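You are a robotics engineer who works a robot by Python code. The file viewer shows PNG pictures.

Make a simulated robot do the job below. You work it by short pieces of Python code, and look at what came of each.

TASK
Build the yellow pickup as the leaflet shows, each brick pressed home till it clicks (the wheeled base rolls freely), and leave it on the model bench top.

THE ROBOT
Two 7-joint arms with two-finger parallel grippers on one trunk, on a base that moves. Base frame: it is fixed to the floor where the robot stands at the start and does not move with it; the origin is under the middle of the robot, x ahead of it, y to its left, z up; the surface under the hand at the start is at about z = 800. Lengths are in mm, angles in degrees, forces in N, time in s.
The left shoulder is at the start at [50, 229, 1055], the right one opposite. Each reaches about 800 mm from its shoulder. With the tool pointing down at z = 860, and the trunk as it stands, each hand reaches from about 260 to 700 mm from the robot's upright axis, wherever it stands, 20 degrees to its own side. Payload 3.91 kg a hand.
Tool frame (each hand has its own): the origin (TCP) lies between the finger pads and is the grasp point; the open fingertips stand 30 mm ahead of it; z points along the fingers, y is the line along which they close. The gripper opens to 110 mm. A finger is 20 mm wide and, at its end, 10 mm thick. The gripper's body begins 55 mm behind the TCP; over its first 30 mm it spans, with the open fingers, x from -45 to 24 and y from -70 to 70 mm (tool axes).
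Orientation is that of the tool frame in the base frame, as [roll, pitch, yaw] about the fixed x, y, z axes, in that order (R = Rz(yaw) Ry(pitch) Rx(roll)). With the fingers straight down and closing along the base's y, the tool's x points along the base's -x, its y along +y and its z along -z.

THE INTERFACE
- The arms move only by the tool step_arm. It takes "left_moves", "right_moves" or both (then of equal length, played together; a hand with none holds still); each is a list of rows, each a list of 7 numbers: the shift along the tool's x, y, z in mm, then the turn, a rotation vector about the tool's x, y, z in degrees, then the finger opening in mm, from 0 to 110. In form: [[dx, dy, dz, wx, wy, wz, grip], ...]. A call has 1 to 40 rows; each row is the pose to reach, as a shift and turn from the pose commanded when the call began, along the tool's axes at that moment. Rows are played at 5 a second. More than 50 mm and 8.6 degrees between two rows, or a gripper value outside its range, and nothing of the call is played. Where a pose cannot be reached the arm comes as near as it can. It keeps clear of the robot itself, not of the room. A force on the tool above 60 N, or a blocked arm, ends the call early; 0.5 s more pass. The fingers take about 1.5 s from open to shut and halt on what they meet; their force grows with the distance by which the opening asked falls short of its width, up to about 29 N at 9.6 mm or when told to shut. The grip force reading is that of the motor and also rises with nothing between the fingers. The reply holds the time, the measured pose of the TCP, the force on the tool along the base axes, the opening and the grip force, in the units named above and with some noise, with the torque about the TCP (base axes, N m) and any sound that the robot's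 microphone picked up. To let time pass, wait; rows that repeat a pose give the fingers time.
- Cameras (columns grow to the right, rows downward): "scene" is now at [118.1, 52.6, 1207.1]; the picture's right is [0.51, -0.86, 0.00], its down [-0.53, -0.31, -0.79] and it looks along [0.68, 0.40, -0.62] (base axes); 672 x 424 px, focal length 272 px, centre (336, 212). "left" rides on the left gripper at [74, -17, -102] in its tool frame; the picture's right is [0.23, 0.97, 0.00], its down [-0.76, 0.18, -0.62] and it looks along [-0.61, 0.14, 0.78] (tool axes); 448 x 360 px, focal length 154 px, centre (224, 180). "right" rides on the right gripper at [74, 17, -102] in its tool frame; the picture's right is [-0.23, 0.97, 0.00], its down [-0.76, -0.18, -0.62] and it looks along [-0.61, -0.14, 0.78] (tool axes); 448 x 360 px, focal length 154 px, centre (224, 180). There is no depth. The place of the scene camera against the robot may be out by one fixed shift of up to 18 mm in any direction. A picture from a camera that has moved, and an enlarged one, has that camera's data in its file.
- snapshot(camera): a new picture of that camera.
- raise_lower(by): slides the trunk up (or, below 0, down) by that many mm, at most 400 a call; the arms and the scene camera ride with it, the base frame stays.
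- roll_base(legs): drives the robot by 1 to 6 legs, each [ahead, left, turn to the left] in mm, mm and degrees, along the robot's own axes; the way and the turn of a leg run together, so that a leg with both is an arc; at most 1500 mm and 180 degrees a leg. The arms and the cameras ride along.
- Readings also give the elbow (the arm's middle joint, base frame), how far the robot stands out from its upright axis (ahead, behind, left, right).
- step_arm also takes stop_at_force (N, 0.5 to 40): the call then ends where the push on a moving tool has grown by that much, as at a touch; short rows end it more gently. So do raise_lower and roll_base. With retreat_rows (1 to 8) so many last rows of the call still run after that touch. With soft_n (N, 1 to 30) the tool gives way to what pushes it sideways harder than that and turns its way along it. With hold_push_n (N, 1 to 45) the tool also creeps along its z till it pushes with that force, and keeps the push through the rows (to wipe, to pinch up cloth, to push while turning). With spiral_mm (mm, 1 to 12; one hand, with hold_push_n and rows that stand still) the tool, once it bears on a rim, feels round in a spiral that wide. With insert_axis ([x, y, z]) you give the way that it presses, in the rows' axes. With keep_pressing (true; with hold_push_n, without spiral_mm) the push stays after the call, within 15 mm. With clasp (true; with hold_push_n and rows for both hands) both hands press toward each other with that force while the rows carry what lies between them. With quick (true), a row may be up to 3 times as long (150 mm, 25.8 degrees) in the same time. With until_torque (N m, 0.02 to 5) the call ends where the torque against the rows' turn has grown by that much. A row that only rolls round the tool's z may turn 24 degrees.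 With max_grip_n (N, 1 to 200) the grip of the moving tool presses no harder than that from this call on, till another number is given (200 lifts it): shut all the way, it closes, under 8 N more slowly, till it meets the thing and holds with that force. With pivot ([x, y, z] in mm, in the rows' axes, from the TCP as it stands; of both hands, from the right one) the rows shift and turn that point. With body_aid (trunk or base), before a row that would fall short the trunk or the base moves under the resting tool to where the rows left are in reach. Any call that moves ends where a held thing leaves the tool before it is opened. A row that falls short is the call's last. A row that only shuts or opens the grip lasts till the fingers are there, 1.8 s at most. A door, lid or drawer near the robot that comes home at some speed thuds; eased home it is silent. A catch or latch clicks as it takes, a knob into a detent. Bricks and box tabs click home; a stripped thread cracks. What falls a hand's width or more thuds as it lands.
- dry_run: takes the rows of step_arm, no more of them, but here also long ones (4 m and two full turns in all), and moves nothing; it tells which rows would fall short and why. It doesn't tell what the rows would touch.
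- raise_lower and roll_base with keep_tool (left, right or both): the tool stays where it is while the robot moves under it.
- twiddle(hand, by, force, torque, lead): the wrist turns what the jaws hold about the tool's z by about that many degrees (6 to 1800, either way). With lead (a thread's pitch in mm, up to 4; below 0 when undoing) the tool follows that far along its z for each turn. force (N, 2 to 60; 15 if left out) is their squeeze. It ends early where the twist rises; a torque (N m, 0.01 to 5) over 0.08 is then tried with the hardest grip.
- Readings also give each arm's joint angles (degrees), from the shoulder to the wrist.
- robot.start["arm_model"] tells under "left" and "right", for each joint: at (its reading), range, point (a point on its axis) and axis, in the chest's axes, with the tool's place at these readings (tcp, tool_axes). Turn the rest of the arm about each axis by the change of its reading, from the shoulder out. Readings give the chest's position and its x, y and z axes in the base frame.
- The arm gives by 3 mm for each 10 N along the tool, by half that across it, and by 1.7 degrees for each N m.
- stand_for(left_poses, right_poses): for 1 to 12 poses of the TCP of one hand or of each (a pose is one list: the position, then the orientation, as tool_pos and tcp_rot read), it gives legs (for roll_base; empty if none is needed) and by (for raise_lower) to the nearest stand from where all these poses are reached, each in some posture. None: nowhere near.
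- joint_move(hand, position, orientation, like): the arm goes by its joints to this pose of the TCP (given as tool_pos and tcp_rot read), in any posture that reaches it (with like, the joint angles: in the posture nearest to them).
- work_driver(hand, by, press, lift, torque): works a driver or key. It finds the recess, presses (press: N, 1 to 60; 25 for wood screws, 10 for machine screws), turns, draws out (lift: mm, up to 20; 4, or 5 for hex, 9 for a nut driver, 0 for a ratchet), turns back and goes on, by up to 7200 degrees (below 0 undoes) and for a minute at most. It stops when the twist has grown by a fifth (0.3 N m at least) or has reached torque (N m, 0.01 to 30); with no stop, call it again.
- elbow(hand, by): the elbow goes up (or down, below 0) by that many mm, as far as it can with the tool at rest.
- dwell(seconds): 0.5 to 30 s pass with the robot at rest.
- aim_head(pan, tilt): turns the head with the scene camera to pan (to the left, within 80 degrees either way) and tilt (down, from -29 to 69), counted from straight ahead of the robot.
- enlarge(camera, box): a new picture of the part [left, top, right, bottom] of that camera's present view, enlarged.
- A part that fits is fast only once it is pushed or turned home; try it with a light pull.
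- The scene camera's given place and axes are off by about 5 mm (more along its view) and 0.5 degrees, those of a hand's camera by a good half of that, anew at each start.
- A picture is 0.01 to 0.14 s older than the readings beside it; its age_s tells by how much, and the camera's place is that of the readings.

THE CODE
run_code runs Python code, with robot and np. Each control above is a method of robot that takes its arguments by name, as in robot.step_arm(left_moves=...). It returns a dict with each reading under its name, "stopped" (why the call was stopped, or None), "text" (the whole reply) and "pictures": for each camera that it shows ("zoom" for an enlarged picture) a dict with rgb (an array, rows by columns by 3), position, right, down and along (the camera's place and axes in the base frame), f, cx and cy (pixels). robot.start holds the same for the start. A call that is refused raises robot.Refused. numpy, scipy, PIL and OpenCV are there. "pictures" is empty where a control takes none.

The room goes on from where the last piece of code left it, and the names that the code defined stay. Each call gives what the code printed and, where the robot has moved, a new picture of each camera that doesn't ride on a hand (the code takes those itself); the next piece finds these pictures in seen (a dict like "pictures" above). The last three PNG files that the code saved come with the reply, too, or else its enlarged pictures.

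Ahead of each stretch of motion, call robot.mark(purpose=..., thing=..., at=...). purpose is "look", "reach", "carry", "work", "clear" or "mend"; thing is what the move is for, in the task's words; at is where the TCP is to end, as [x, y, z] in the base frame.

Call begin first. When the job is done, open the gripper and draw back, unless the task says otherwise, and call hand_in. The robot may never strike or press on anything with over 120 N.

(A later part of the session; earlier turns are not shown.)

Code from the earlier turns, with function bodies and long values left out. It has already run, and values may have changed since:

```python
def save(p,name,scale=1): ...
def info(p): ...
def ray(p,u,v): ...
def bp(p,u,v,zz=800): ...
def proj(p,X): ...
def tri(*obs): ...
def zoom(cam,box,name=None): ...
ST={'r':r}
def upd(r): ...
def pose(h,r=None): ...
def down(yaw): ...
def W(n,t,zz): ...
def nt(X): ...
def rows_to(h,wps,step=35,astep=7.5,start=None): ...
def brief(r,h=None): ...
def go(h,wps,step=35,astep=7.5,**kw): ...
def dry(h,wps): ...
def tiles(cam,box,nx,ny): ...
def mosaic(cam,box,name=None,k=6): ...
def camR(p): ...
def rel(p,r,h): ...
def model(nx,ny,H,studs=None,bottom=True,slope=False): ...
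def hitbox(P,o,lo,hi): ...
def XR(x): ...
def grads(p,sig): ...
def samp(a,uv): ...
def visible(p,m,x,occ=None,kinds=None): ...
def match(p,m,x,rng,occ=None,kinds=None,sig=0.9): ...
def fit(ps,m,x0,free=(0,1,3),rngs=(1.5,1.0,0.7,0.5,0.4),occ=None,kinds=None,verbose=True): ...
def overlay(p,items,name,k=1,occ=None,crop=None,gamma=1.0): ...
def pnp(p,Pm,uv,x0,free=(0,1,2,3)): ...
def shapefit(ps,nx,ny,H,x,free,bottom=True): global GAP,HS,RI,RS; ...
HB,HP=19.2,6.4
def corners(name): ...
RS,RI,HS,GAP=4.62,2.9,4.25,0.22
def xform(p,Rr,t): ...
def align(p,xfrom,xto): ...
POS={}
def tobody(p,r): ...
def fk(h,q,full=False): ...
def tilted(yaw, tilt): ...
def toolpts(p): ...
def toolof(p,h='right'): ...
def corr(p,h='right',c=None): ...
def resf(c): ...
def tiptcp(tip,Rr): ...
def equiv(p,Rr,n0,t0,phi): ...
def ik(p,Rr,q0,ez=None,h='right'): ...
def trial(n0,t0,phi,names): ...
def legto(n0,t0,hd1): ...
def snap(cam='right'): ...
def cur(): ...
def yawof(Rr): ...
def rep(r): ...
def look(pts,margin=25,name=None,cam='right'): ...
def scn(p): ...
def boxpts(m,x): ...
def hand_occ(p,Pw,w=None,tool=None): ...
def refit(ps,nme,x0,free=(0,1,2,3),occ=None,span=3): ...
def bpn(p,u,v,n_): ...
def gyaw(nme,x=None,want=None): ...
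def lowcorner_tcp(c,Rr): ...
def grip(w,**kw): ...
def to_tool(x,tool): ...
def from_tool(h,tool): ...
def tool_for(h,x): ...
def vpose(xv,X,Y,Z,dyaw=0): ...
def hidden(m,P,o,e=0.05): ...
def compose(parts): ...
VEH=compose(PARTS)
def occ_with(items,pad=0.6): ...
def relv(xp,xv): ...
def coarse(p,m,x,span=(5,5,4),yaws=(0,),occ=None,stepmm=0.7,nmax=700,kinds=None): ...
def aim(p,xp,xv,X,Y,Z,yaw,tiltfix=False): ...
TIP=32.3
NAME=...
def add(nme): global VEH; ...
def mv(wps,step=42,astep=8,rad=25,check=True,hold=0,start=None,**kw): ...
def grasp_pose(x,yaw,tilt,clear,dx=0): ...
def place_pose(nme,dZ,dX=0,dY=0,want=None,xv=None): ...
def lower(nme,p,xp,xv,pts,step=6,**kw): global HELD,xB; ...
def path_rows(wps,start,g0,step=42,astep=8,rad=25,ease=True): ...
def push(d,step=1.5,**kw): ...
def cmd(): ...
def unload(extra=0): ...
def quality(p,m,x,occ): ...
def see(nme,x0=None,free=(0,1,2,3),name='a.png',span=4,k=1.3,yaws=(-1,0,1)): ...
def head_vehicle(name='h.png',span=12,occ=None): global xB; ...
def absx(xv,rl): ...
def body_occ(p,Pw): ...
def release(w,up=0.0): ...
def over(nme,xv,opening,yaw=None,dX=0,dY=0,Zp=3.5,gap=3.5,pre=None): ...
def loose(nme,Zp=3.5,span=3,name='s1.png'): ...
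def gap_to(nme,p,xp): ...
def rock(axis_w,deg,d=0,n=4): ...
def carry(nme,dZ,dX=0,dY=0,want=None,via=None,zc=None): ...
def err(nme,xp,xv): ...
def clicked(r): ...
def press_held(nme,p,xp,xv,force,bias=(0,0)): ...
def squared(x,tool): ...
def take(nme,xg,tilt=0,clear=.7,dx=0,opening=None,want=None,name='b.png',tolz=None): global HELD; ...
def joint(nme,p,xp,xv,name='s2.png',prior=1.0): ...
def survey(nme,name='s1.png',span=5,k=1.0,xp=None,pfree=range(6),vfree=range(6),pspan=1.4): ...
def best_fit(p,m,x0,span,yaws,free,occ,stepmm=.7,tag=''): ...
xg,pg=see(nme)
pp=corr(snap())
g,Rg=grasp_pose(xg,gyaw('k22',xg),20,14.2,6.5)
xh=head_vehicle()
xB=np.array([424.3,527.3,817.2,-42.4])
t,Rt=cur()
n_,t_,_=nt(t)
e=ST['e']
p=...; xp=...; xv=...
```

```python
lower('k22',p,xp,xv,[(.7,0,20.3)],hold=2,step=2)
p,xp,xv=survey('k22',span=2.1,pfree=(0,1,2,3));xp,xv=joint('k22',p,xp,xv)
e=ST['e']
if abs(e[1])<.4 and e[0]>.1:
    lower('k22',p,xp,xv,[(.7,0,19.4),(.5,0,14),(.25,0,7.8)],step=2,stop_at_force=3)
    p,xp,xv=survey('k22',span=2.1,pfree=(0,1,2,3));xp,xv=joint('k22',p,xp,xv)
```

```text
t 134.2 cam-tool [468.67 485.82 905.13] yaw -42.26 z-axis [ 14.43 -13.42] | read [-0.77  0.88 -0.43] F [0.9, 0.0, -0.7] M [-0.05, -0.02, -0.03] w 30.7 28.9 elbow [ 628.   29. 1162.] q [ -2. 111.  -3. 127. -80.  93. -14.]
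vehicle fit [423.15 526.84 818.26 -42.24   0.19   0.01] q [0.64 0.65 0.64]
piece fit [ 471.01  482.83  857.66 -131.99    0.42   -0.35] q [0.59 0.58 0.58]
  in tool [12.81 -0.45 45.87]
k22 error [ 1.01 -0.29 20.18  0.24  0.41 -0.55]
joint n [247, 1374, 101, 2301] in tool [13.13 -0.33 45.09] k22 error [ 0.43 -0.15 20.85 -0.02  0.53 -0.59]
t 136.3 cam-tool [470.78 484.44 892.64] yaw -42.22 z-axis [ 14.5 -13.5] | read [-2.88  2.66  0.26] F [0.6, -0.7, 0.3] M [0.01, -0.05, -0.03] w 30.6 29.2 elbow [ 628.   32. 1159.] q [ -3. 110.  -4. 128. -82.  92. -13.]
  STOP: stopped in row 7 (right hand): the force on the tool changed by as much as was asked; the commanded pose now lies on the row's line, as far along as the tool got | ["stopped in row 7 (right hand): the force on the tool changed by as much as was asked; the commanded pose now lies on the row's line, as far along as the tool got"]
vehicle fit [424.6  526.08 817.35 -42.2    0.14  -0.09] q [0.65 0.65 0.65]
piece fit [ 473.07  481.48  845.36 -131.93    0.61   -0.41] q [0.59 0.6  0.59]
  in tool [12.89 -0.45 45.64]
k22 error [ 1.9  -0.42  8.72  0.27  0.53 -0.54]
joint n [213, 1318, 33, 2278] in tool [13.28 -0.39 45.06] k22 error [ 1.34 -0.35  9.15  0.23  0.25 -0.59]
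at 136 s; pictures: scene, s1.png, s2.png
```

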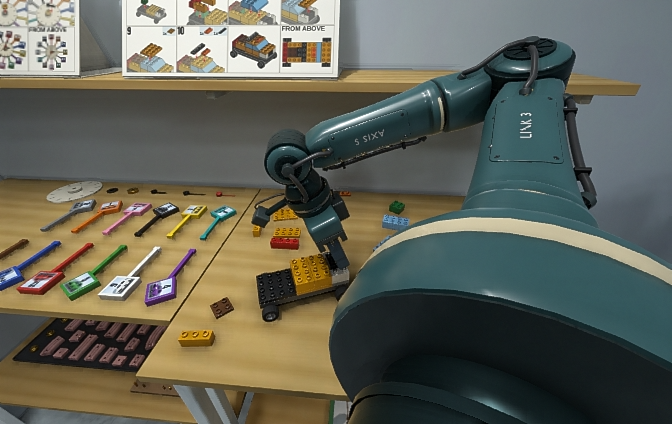

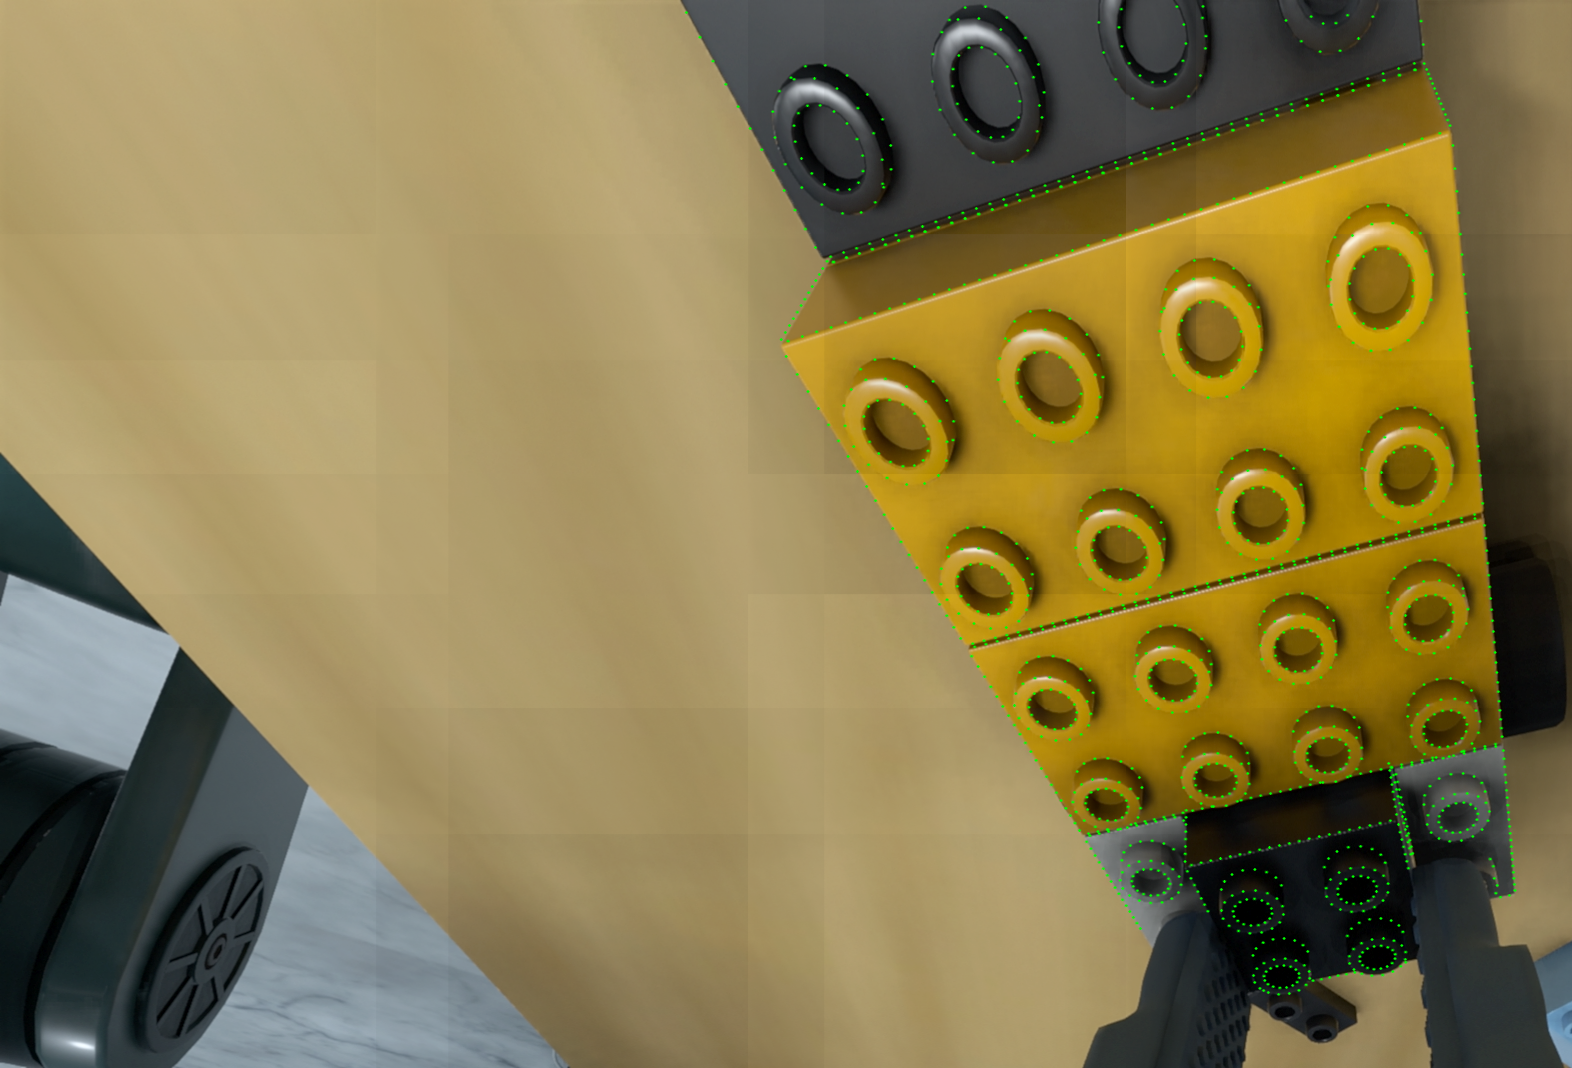

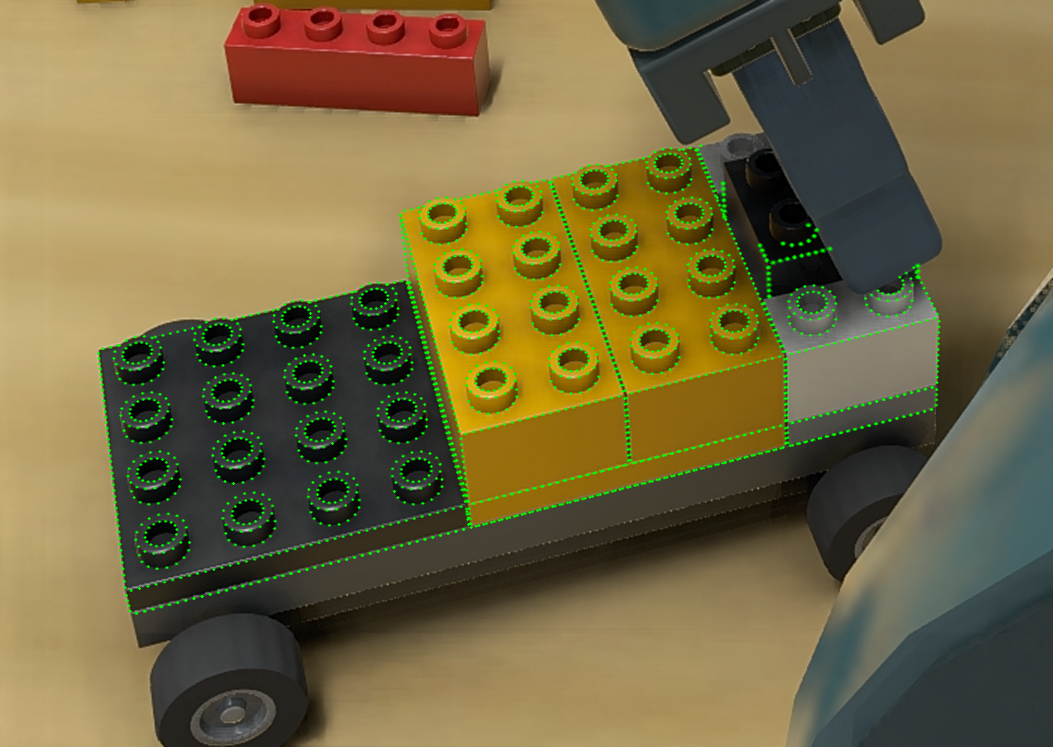

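```python
lower('k22',p,xp,xv,[(.4,-.1,9.3),(-.1,0,8.6)],step=1.0,hold=2)
p,xp,xv=survey('k22',span=2.1,pfree=(0,1,2,3));xp,xv=joint('k22',p,xp,xv)
```

```text
t 137.3 cam-tool [466.79 486.28 893.51] yaw -42.82 z-axis [ 14.35 -13.7 ] | read [-0.69  1.52 -2.11] F [-0.2, -1.5, 0.0] M [0.04, -0.02, 0.02] w 30.7 28.9 elbow [ 632.   35. 1158.] q [ -4. 110.  -3. 128. -82.  92. -12.]
vehicle fit [421.45 527.86 817.71 -42.96   0.08  -0.48] q [0.58 0.61 0.28]
piece fit [ 468.87  483.45  846.35 -132.58    0.36   -0.48] q [0.53 0.53 0.54]
  in tool [13.09 -0.43 45.44]
k22 error [ 1.44 -0.25  8.84  0.34  0.13 -0.67]
joint n [209, 1309, 28, 2224] in tool [13.35 -0.28 45.01] k22 error [ 1.14 -0.11  9.16  0.51  0.13 -0.46]
at 137 s; pictures: scene, s1.png, s2.png
```

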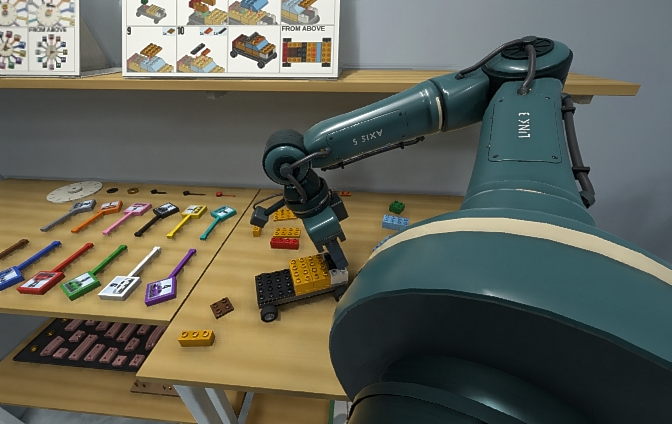

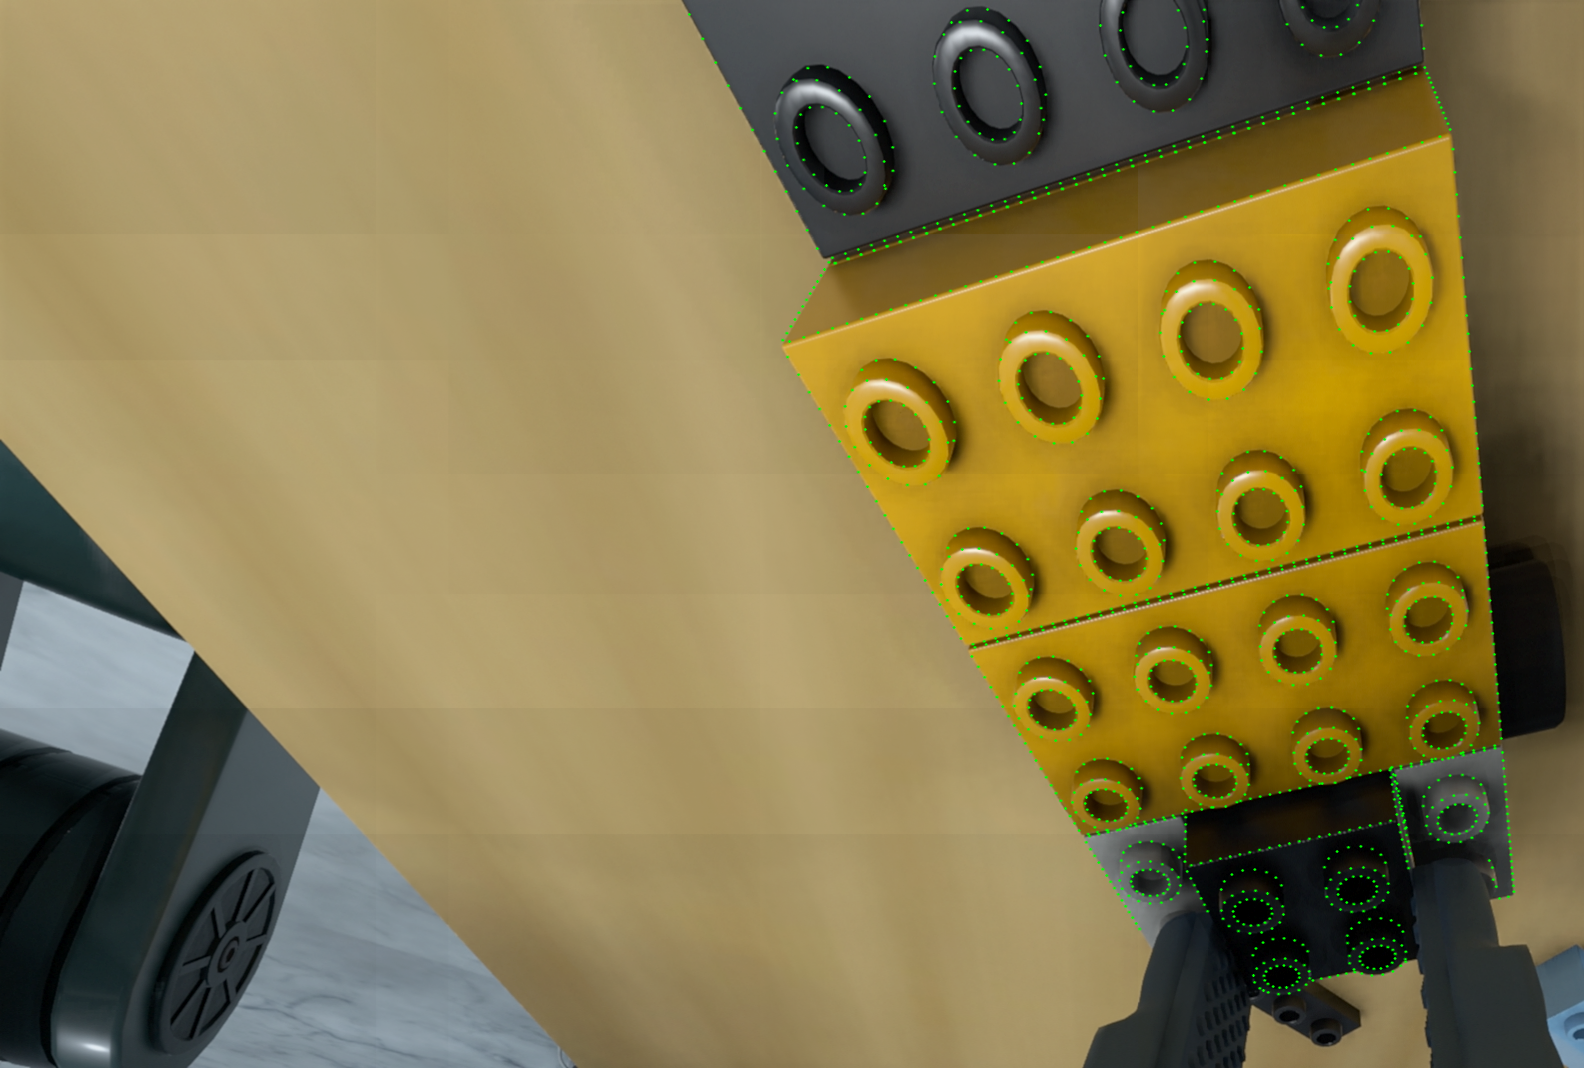

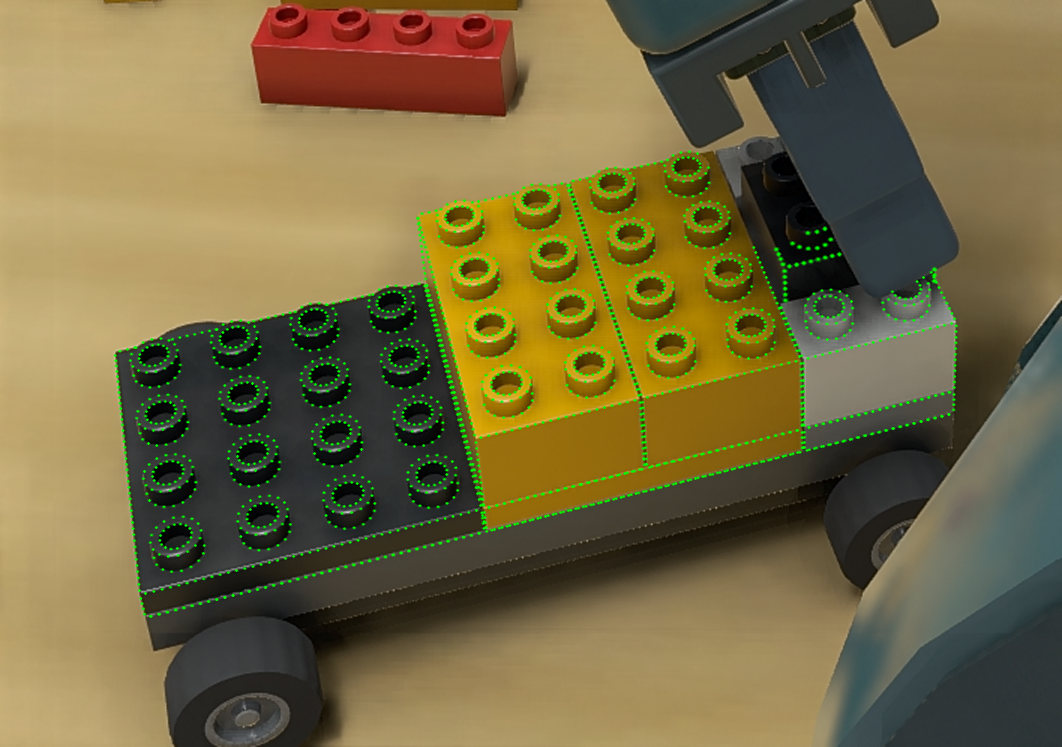

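```python
lower('k22',p,xp,xv,[(1.1,0,10.6),(0,0,10.4)],step=1.0,hold=2)
p,xp,xv=survey('k22',span=2.8,pfree=(0,1,2,3));xp,xv=joint('k22',p,xp,xv)
```

```text
t 138.3 cam-tool [466.19 488.13 894.54] yaw -43.33 z-axis [ 14.12 -13.8 ] | read [-1.09 -0.43 -0.74] F [-0.5, -1.0, -0.2] M [0.0, -0.02, 0.01] w 30.7 29.0 elbow [ 633.   35. 1158.] q [ -5. 110.  -2. 127. -82.  92. -12.]
vehicle fit [420.7  528.88 818.29 -42.57   0.18   0.03] q [0.66 0.66 0.65]
piece fit [ 468.57  484.81  846.79 -133.13    0.14   -0.29] q [0.51 0.49 0.5 ]
  in tool [12.68 -0.5  46.21]
k22 error [ 1.05  0.01  9.3  -0.57  0.15 -0.47]
joint n [213, 1307, 32, 2229] in tool [13.28 -0.52 45.13] k22 error [ 0.12  0.02 10.14 -0.67  0.16 -0.96]
at 138 s; pictures: scene, s1.png, s2.png
```

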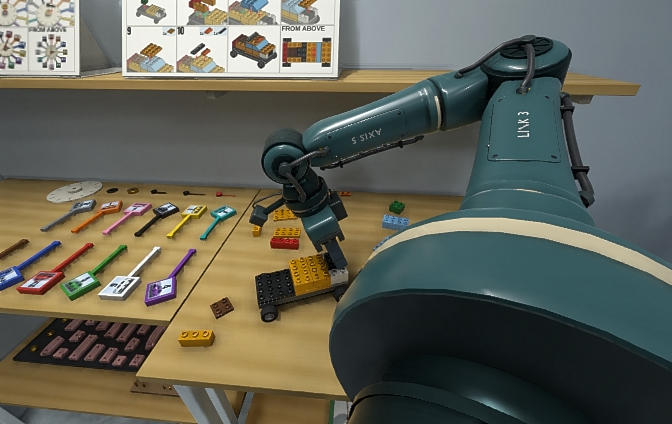

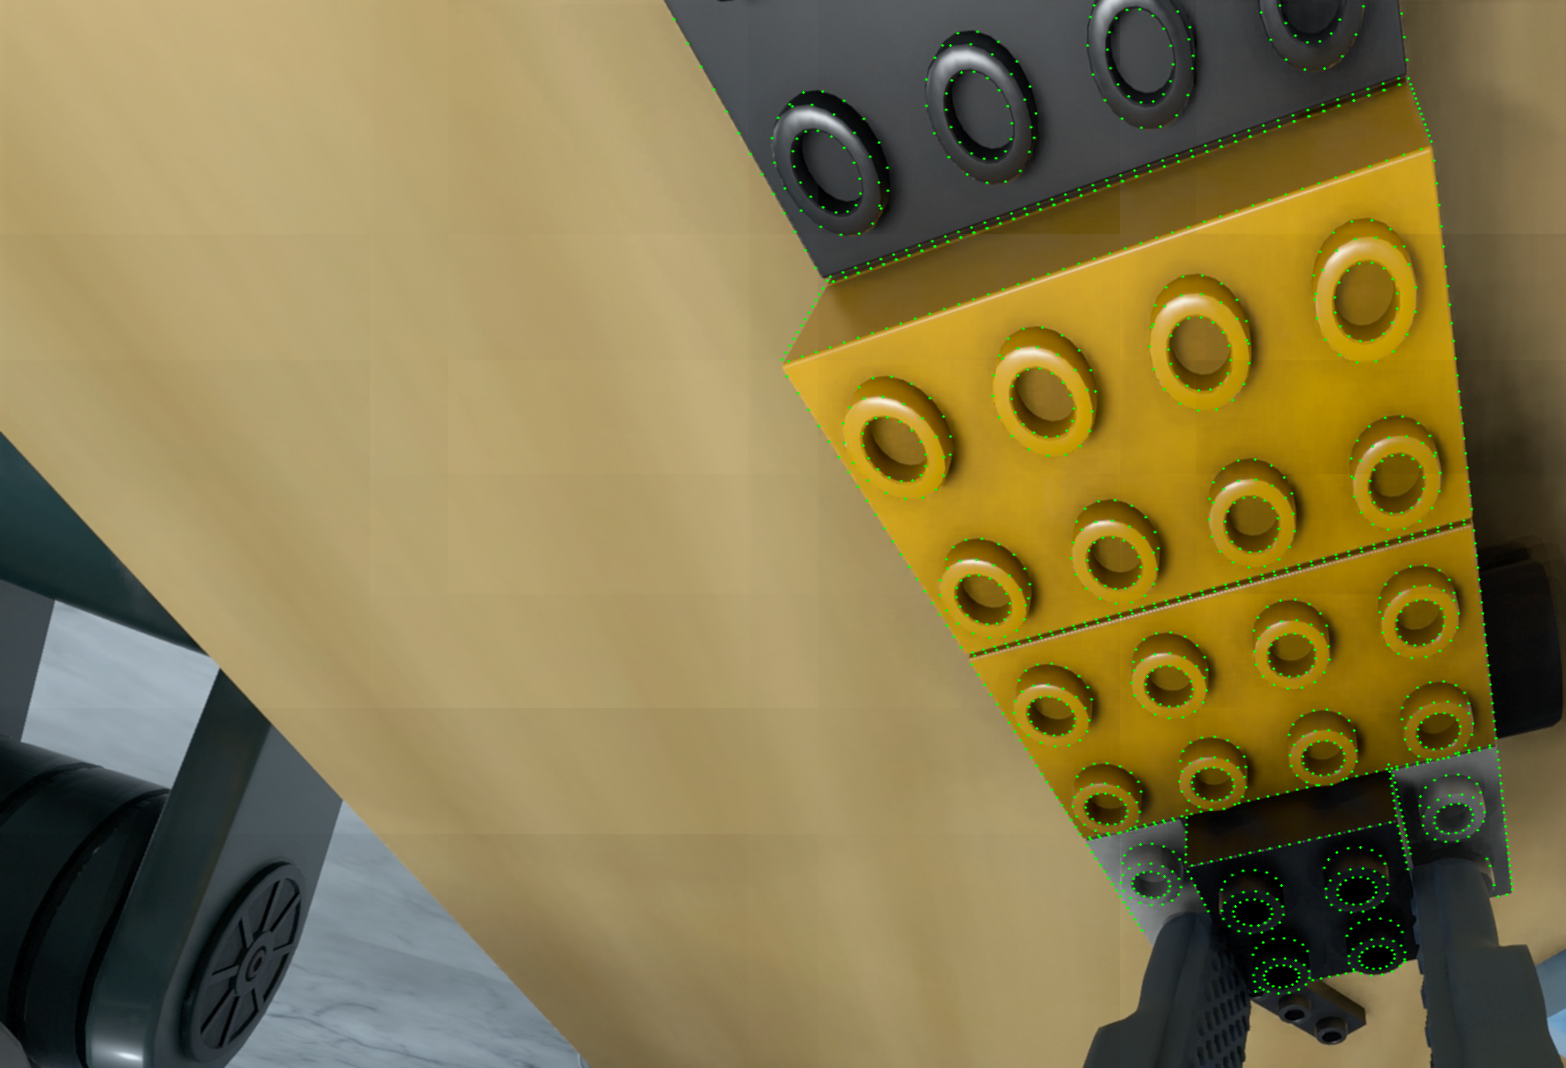

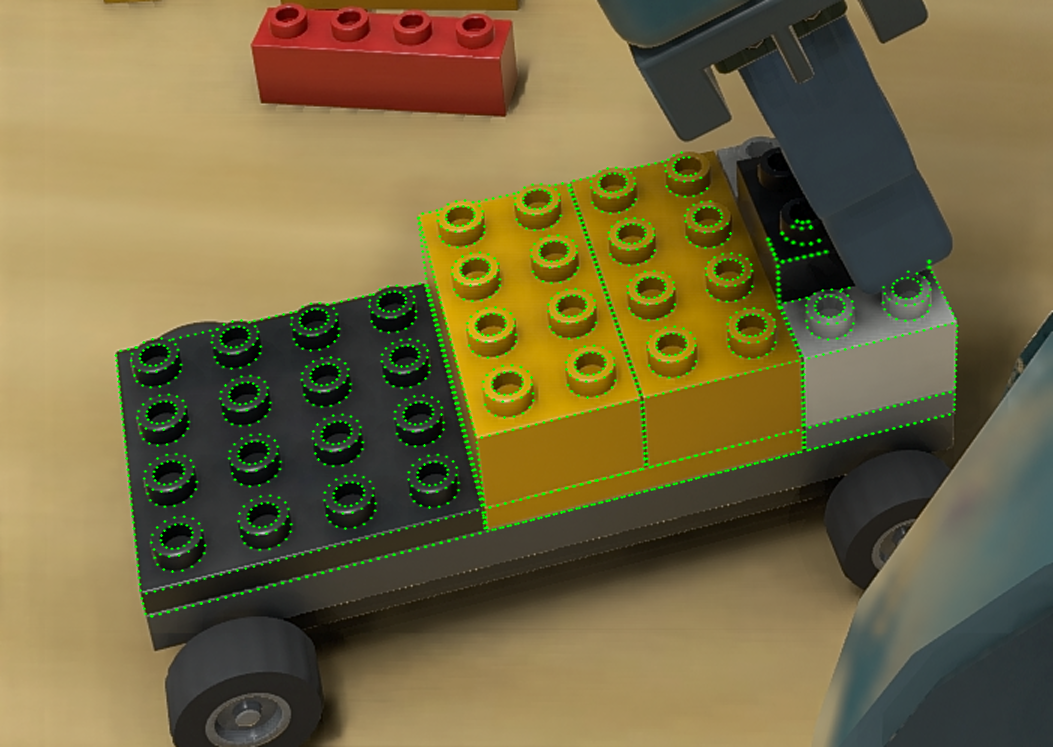

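```python
xB=xv[:4].copy()
r=grip(37)
p,xp,xv=loose('k22',3.8,span=3);xp,xv=joint('k22',p,xp,xv,prior=.3)
```

```text
t 138.9 cam-tool [466.19 488.24 894.53] yaw -43.33 z-axis [ 14.13 -13.79] | read [-1.09 -0.54 -0.63] F [-0.8, 0.5, -0.2] M [-0.01, 0.02, -0.01] w 37.5 0.0 elbow [ 633.   35. 1158.] q [ -5. 110.  -2. 127. -82.  92. -12.]
vehicle fit [420.73 528.94 818.26 -42.55   0.19  -0.  ] q [0.65 0.65 0.65]
piece fit [ 468.28  484.68  839.96 -132.78   -0.24   -0.63] q [0.57 0.57 0.57]
  in tool [15.09 -0.85 52.6 ]
k22 error [ 0.96 -0.39  2.46 -0.23 -0.26 -0.83]
joint n [249, 1315, 53, 2216] in tool [15.6  -0.78 51.76] k22 error [ 0.18 -0.29  3.09 -0.42 -0.56 -0.93]
at 139 s; pictures: scene, s1.png, s2.png
```

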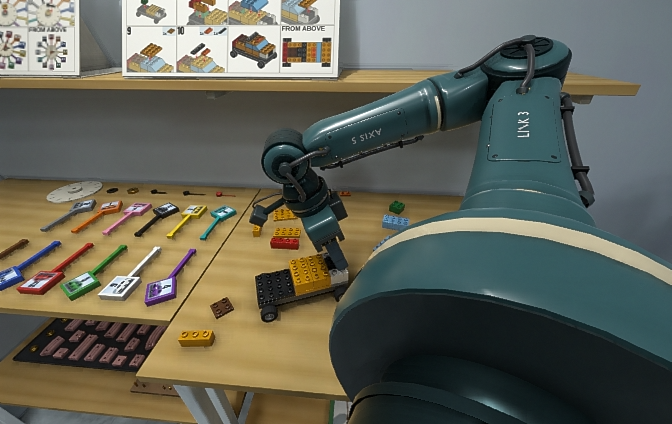

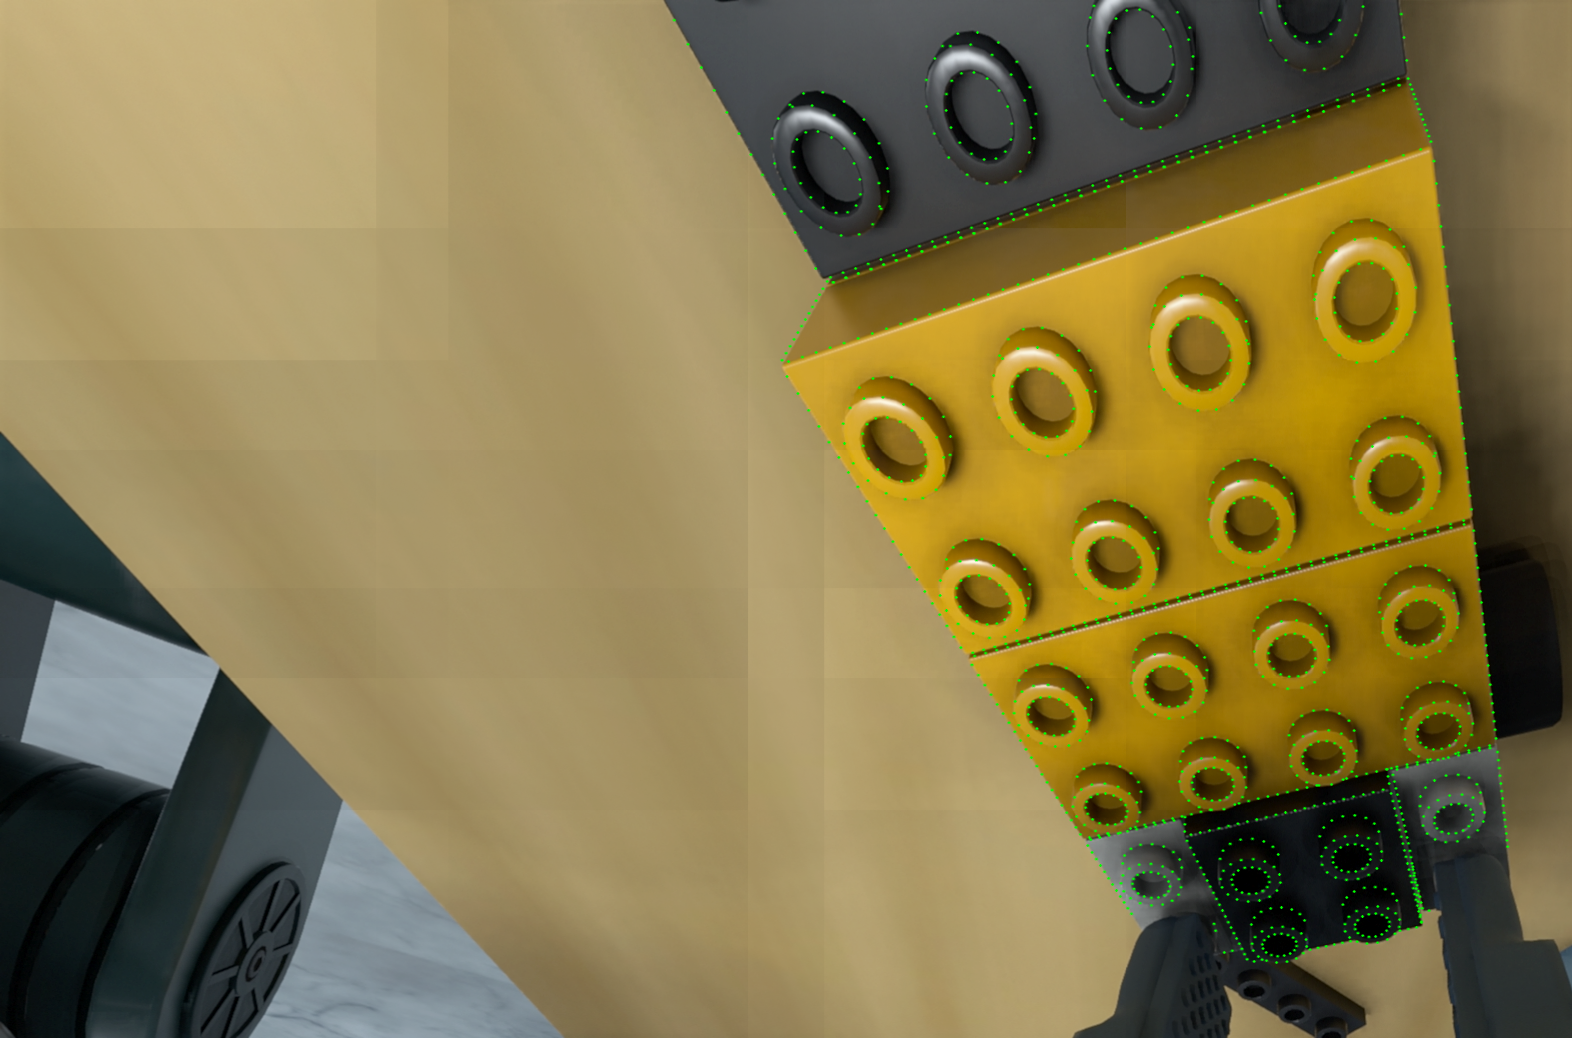

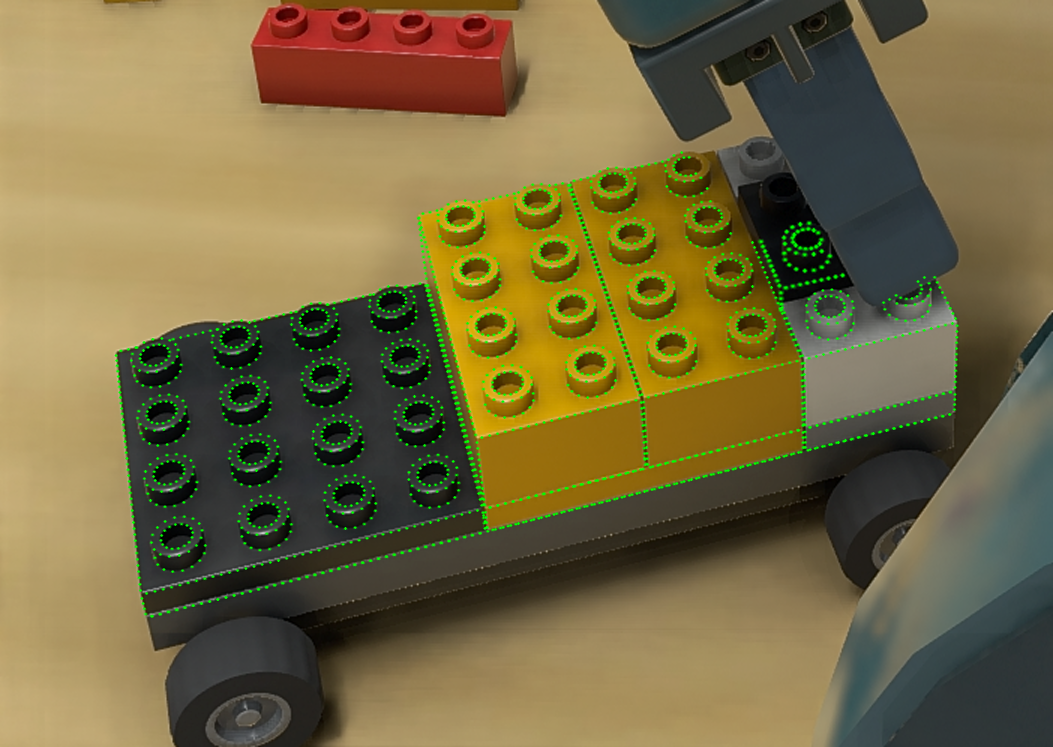

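```python
xB=xv[:4].copy()
robot.mark(purpose='work',thing=NAME['k22'],at=vpose(xB,64,0,HP+HB+HS+TIP)[:3].tolist())
over('k22',xB,4,dX=-1,Zp=3.3)
p,xp,xv=loose('k22',3.2,span=3);xp,xv=joint('k22',p,xp,xv,prior=.3)
tl=to_tool(np.r_[vpose(xv,64,0,HP+3.2),0,0],p['tool'])[0];print('place in tool',tl)
g_=tl[2]-HB-HS-TIP-.3;print('gap',g_)
if abs(tl[0])<3 and abs(tl[1])<3 and abs(ST['e'][2]-3.2)<1.2:
    r=push(g_+3.2+.41*15,step=2.2)
    xB=xv[:4].copy();p,xp,xv=loose('k22',0,span=3);xp,xv=joint('k22',p,xp,xv,prior=.3)
```

```text
t 140.6 cam-tool [468.91 486.08 899.81] yaw -42.43 z-axis [0.37 0.25] | read [-0.91  0.52 -1.31] F [-0.5, -0.4, -0.5] M [0.01, -0.01, 0.0] w 5.3 0.0 elbow [ 594.  -31. 1169.] q [ 29. 116. -35. 130. -75.  73. -26.]
vehicle fit [421.6  529.53 817.2  -42.54   0.42  -0.15] q [0.66 0.66 0.66]
piece fit [ 469.19  484.97  839.85 -132.98    2.42   -1.  ] q [0.73 0.72 0.72]
  in tool [-0.84 -1.09 59.95]
k22 error [ 1.26 -0.49  3.26 -0.43  2.26 -1.43]
joint n [118, 1434, 138, 2290] in tool [ 0.35 -0.99 60.09] k22 error [ 0.06 -0.37  3.13 -0.46 -0.52 -1.13]
place in tool [ 0.35 -0.48 60.2 ]
gap 4.150110192936819
t 142.2 cam-tool [468.66 484.58 892.75] yaw -42.49 z-axis [0.21 0.28] | read [-2.26  1.62 -1.35] F [-0.4, -1.3, 17.1] M [-0.15, 0.09, 0.0] w 5.8 0.3 elbow [ 592.  -30. 1170.] q [ 29. 116. -36. 130. -76.  72. -26.]
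  STOP: None | ['heard: click']
vehicle fit [421.85 528.34 817.35 -42.6    0.33  -0.24] q [0.66 0.66 0.66]
piece fit [ 468.9   484.26  838.73 -133.18    3.13   -0.83] q [0.72 0.68 0.75]
  in tool [-0.43 -0.4  54.03]
k22 error [ 0.56 -0.46  1.92 -0.56  2.9  -1.15]
joint n [89, 1385, 83, 2271] in tool [-0.69 -0.44 53.54] k22 error [ 0.82 -0.53  2.37 -0.29  4.17 -1.55]
at 142 s; pictures: scene, s1.png, s2.png
```

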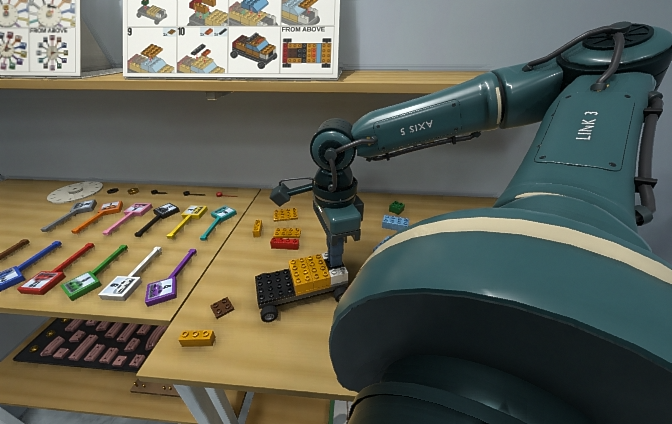

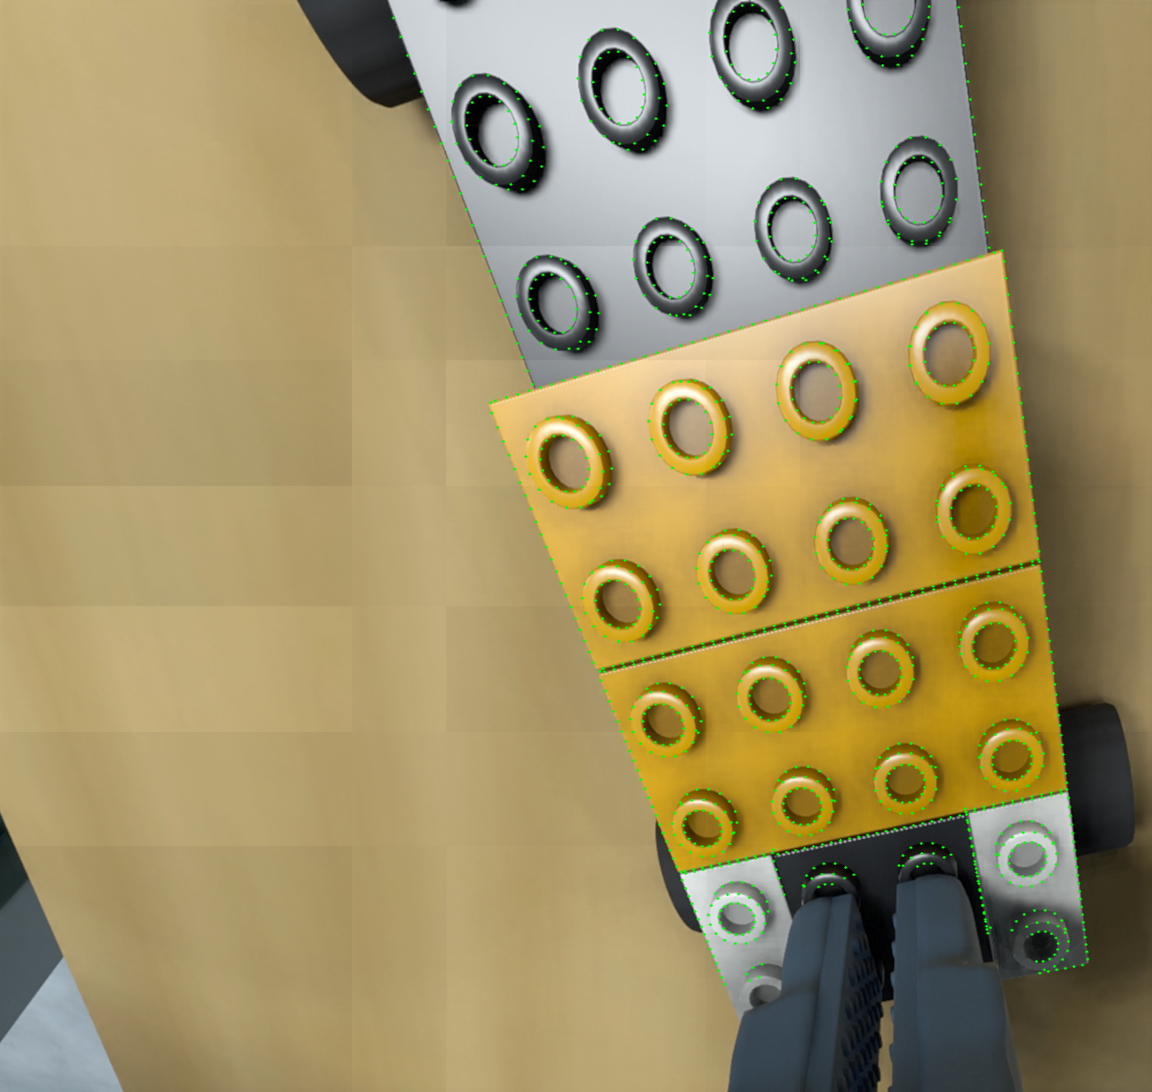

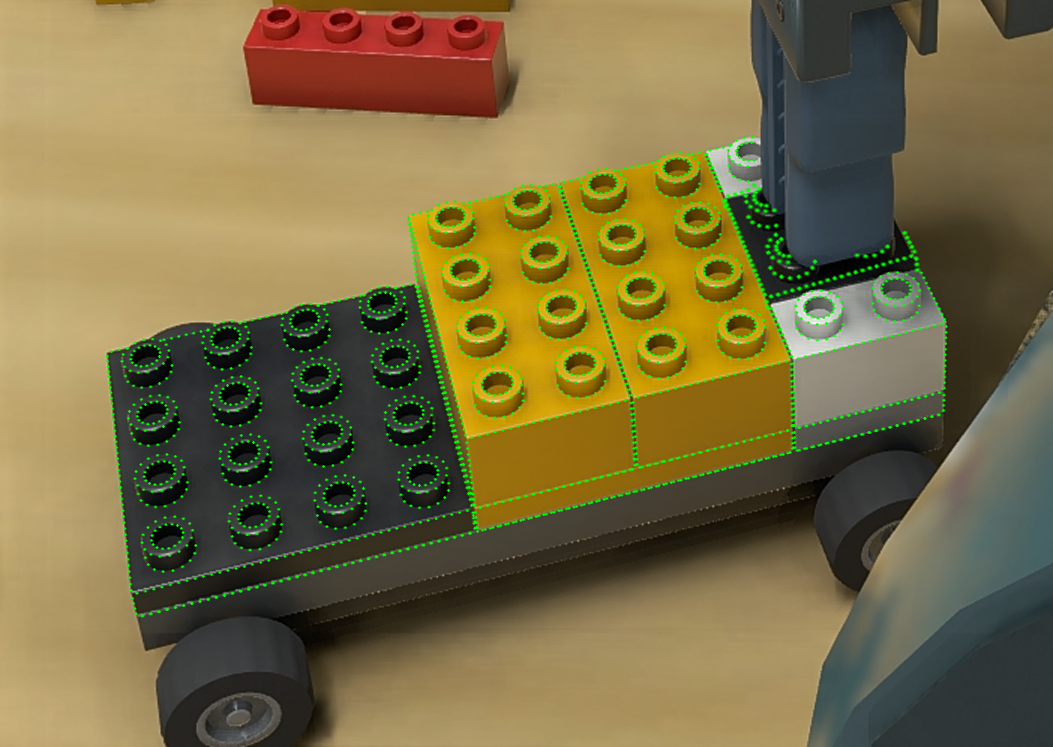

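```python
add('k22');xB=xv[:4].copy()
nme='green';yw=gyaw(nme);g,Rg=grasp_pose(POS[nme],yw,0,7)
robot.mark(purpose='reach',thing=NAME[nme],at=g.tolist())
t,Rt=cur()
mv([(t+[0,0,12],Rt,5),(W(715,200,896),down(-28),40)],rad=8,step=30)
r=upd(robot.elbow(hand='right',by=-105));rep(r)
sq=look(boxpts(VEH,xB),80,'s2.png','scene')
```

```text
t 144.3 cam-tool [574.46 470.23 895.01] yaw -28.04 z-axis [-0.37 -0.21] | read [-1.86  1.87 -0.61] F [-0.4, 0.3, -0.3] M [-0.01, 0.01, 0.01] w 40.0 0.0 elbow [ 576.  -45. 1172.] q [ 35. 120. -50. 114. -71.  72. -64.]
t 145.9 cam-tool [574.4  470.24 894.78] yaw -28.09 z-axis [-0.32 -0.24] | read [-1.9   1.86 -0.58] F [0.3, -0.6, 0.3] M [0.0, 0.03, 0.0] w 40.0 0.0 elbow [ 592.  -70. 1073.] q [ 80. 110. -76. 114. -85.  92. -59.]
at 146 s; pictures: scene, s2.png
```

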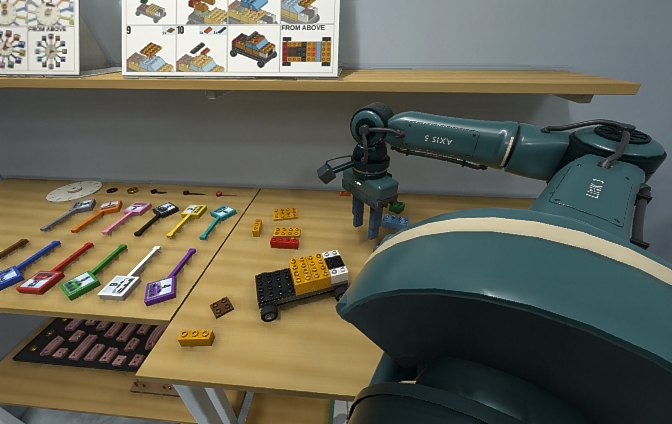

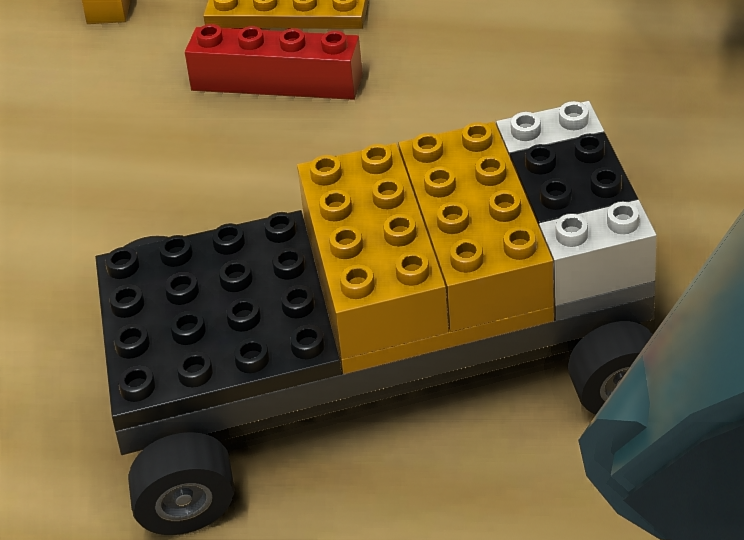

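```python
mv([(W(750,185,874),down(yw-12),46),(g+[0,0,26],Rg,48)],rad=14,step=38,hold=1)
xg,pg=see('green')
xh=head_vehicle();print(xh-xB)
```

```text
t 148.3 cam-tool [788.78 469.09 864.79] yaw -8.57 z-axis [-0.09  0.01] | read [-1.88  0.41 -0.99] F [0.2, -0.6, 0.6] M [0.01, 0.02, 0.01] w 47.1 0.1 elbow [ 634.   -6. 1060.] q [  77.   95.  -79.   57.  -88.   89. -121.]
green fit [788.52 468.06 797.57 -98.78] q [0.68 0.67 0.67]
fit [419.81 527.95 817.37 -42.66] n 2618 med 0.145
[-2.05 -0.39  0.   -0.06]
at 148 s; pictures: scene, a.png, h.png
```

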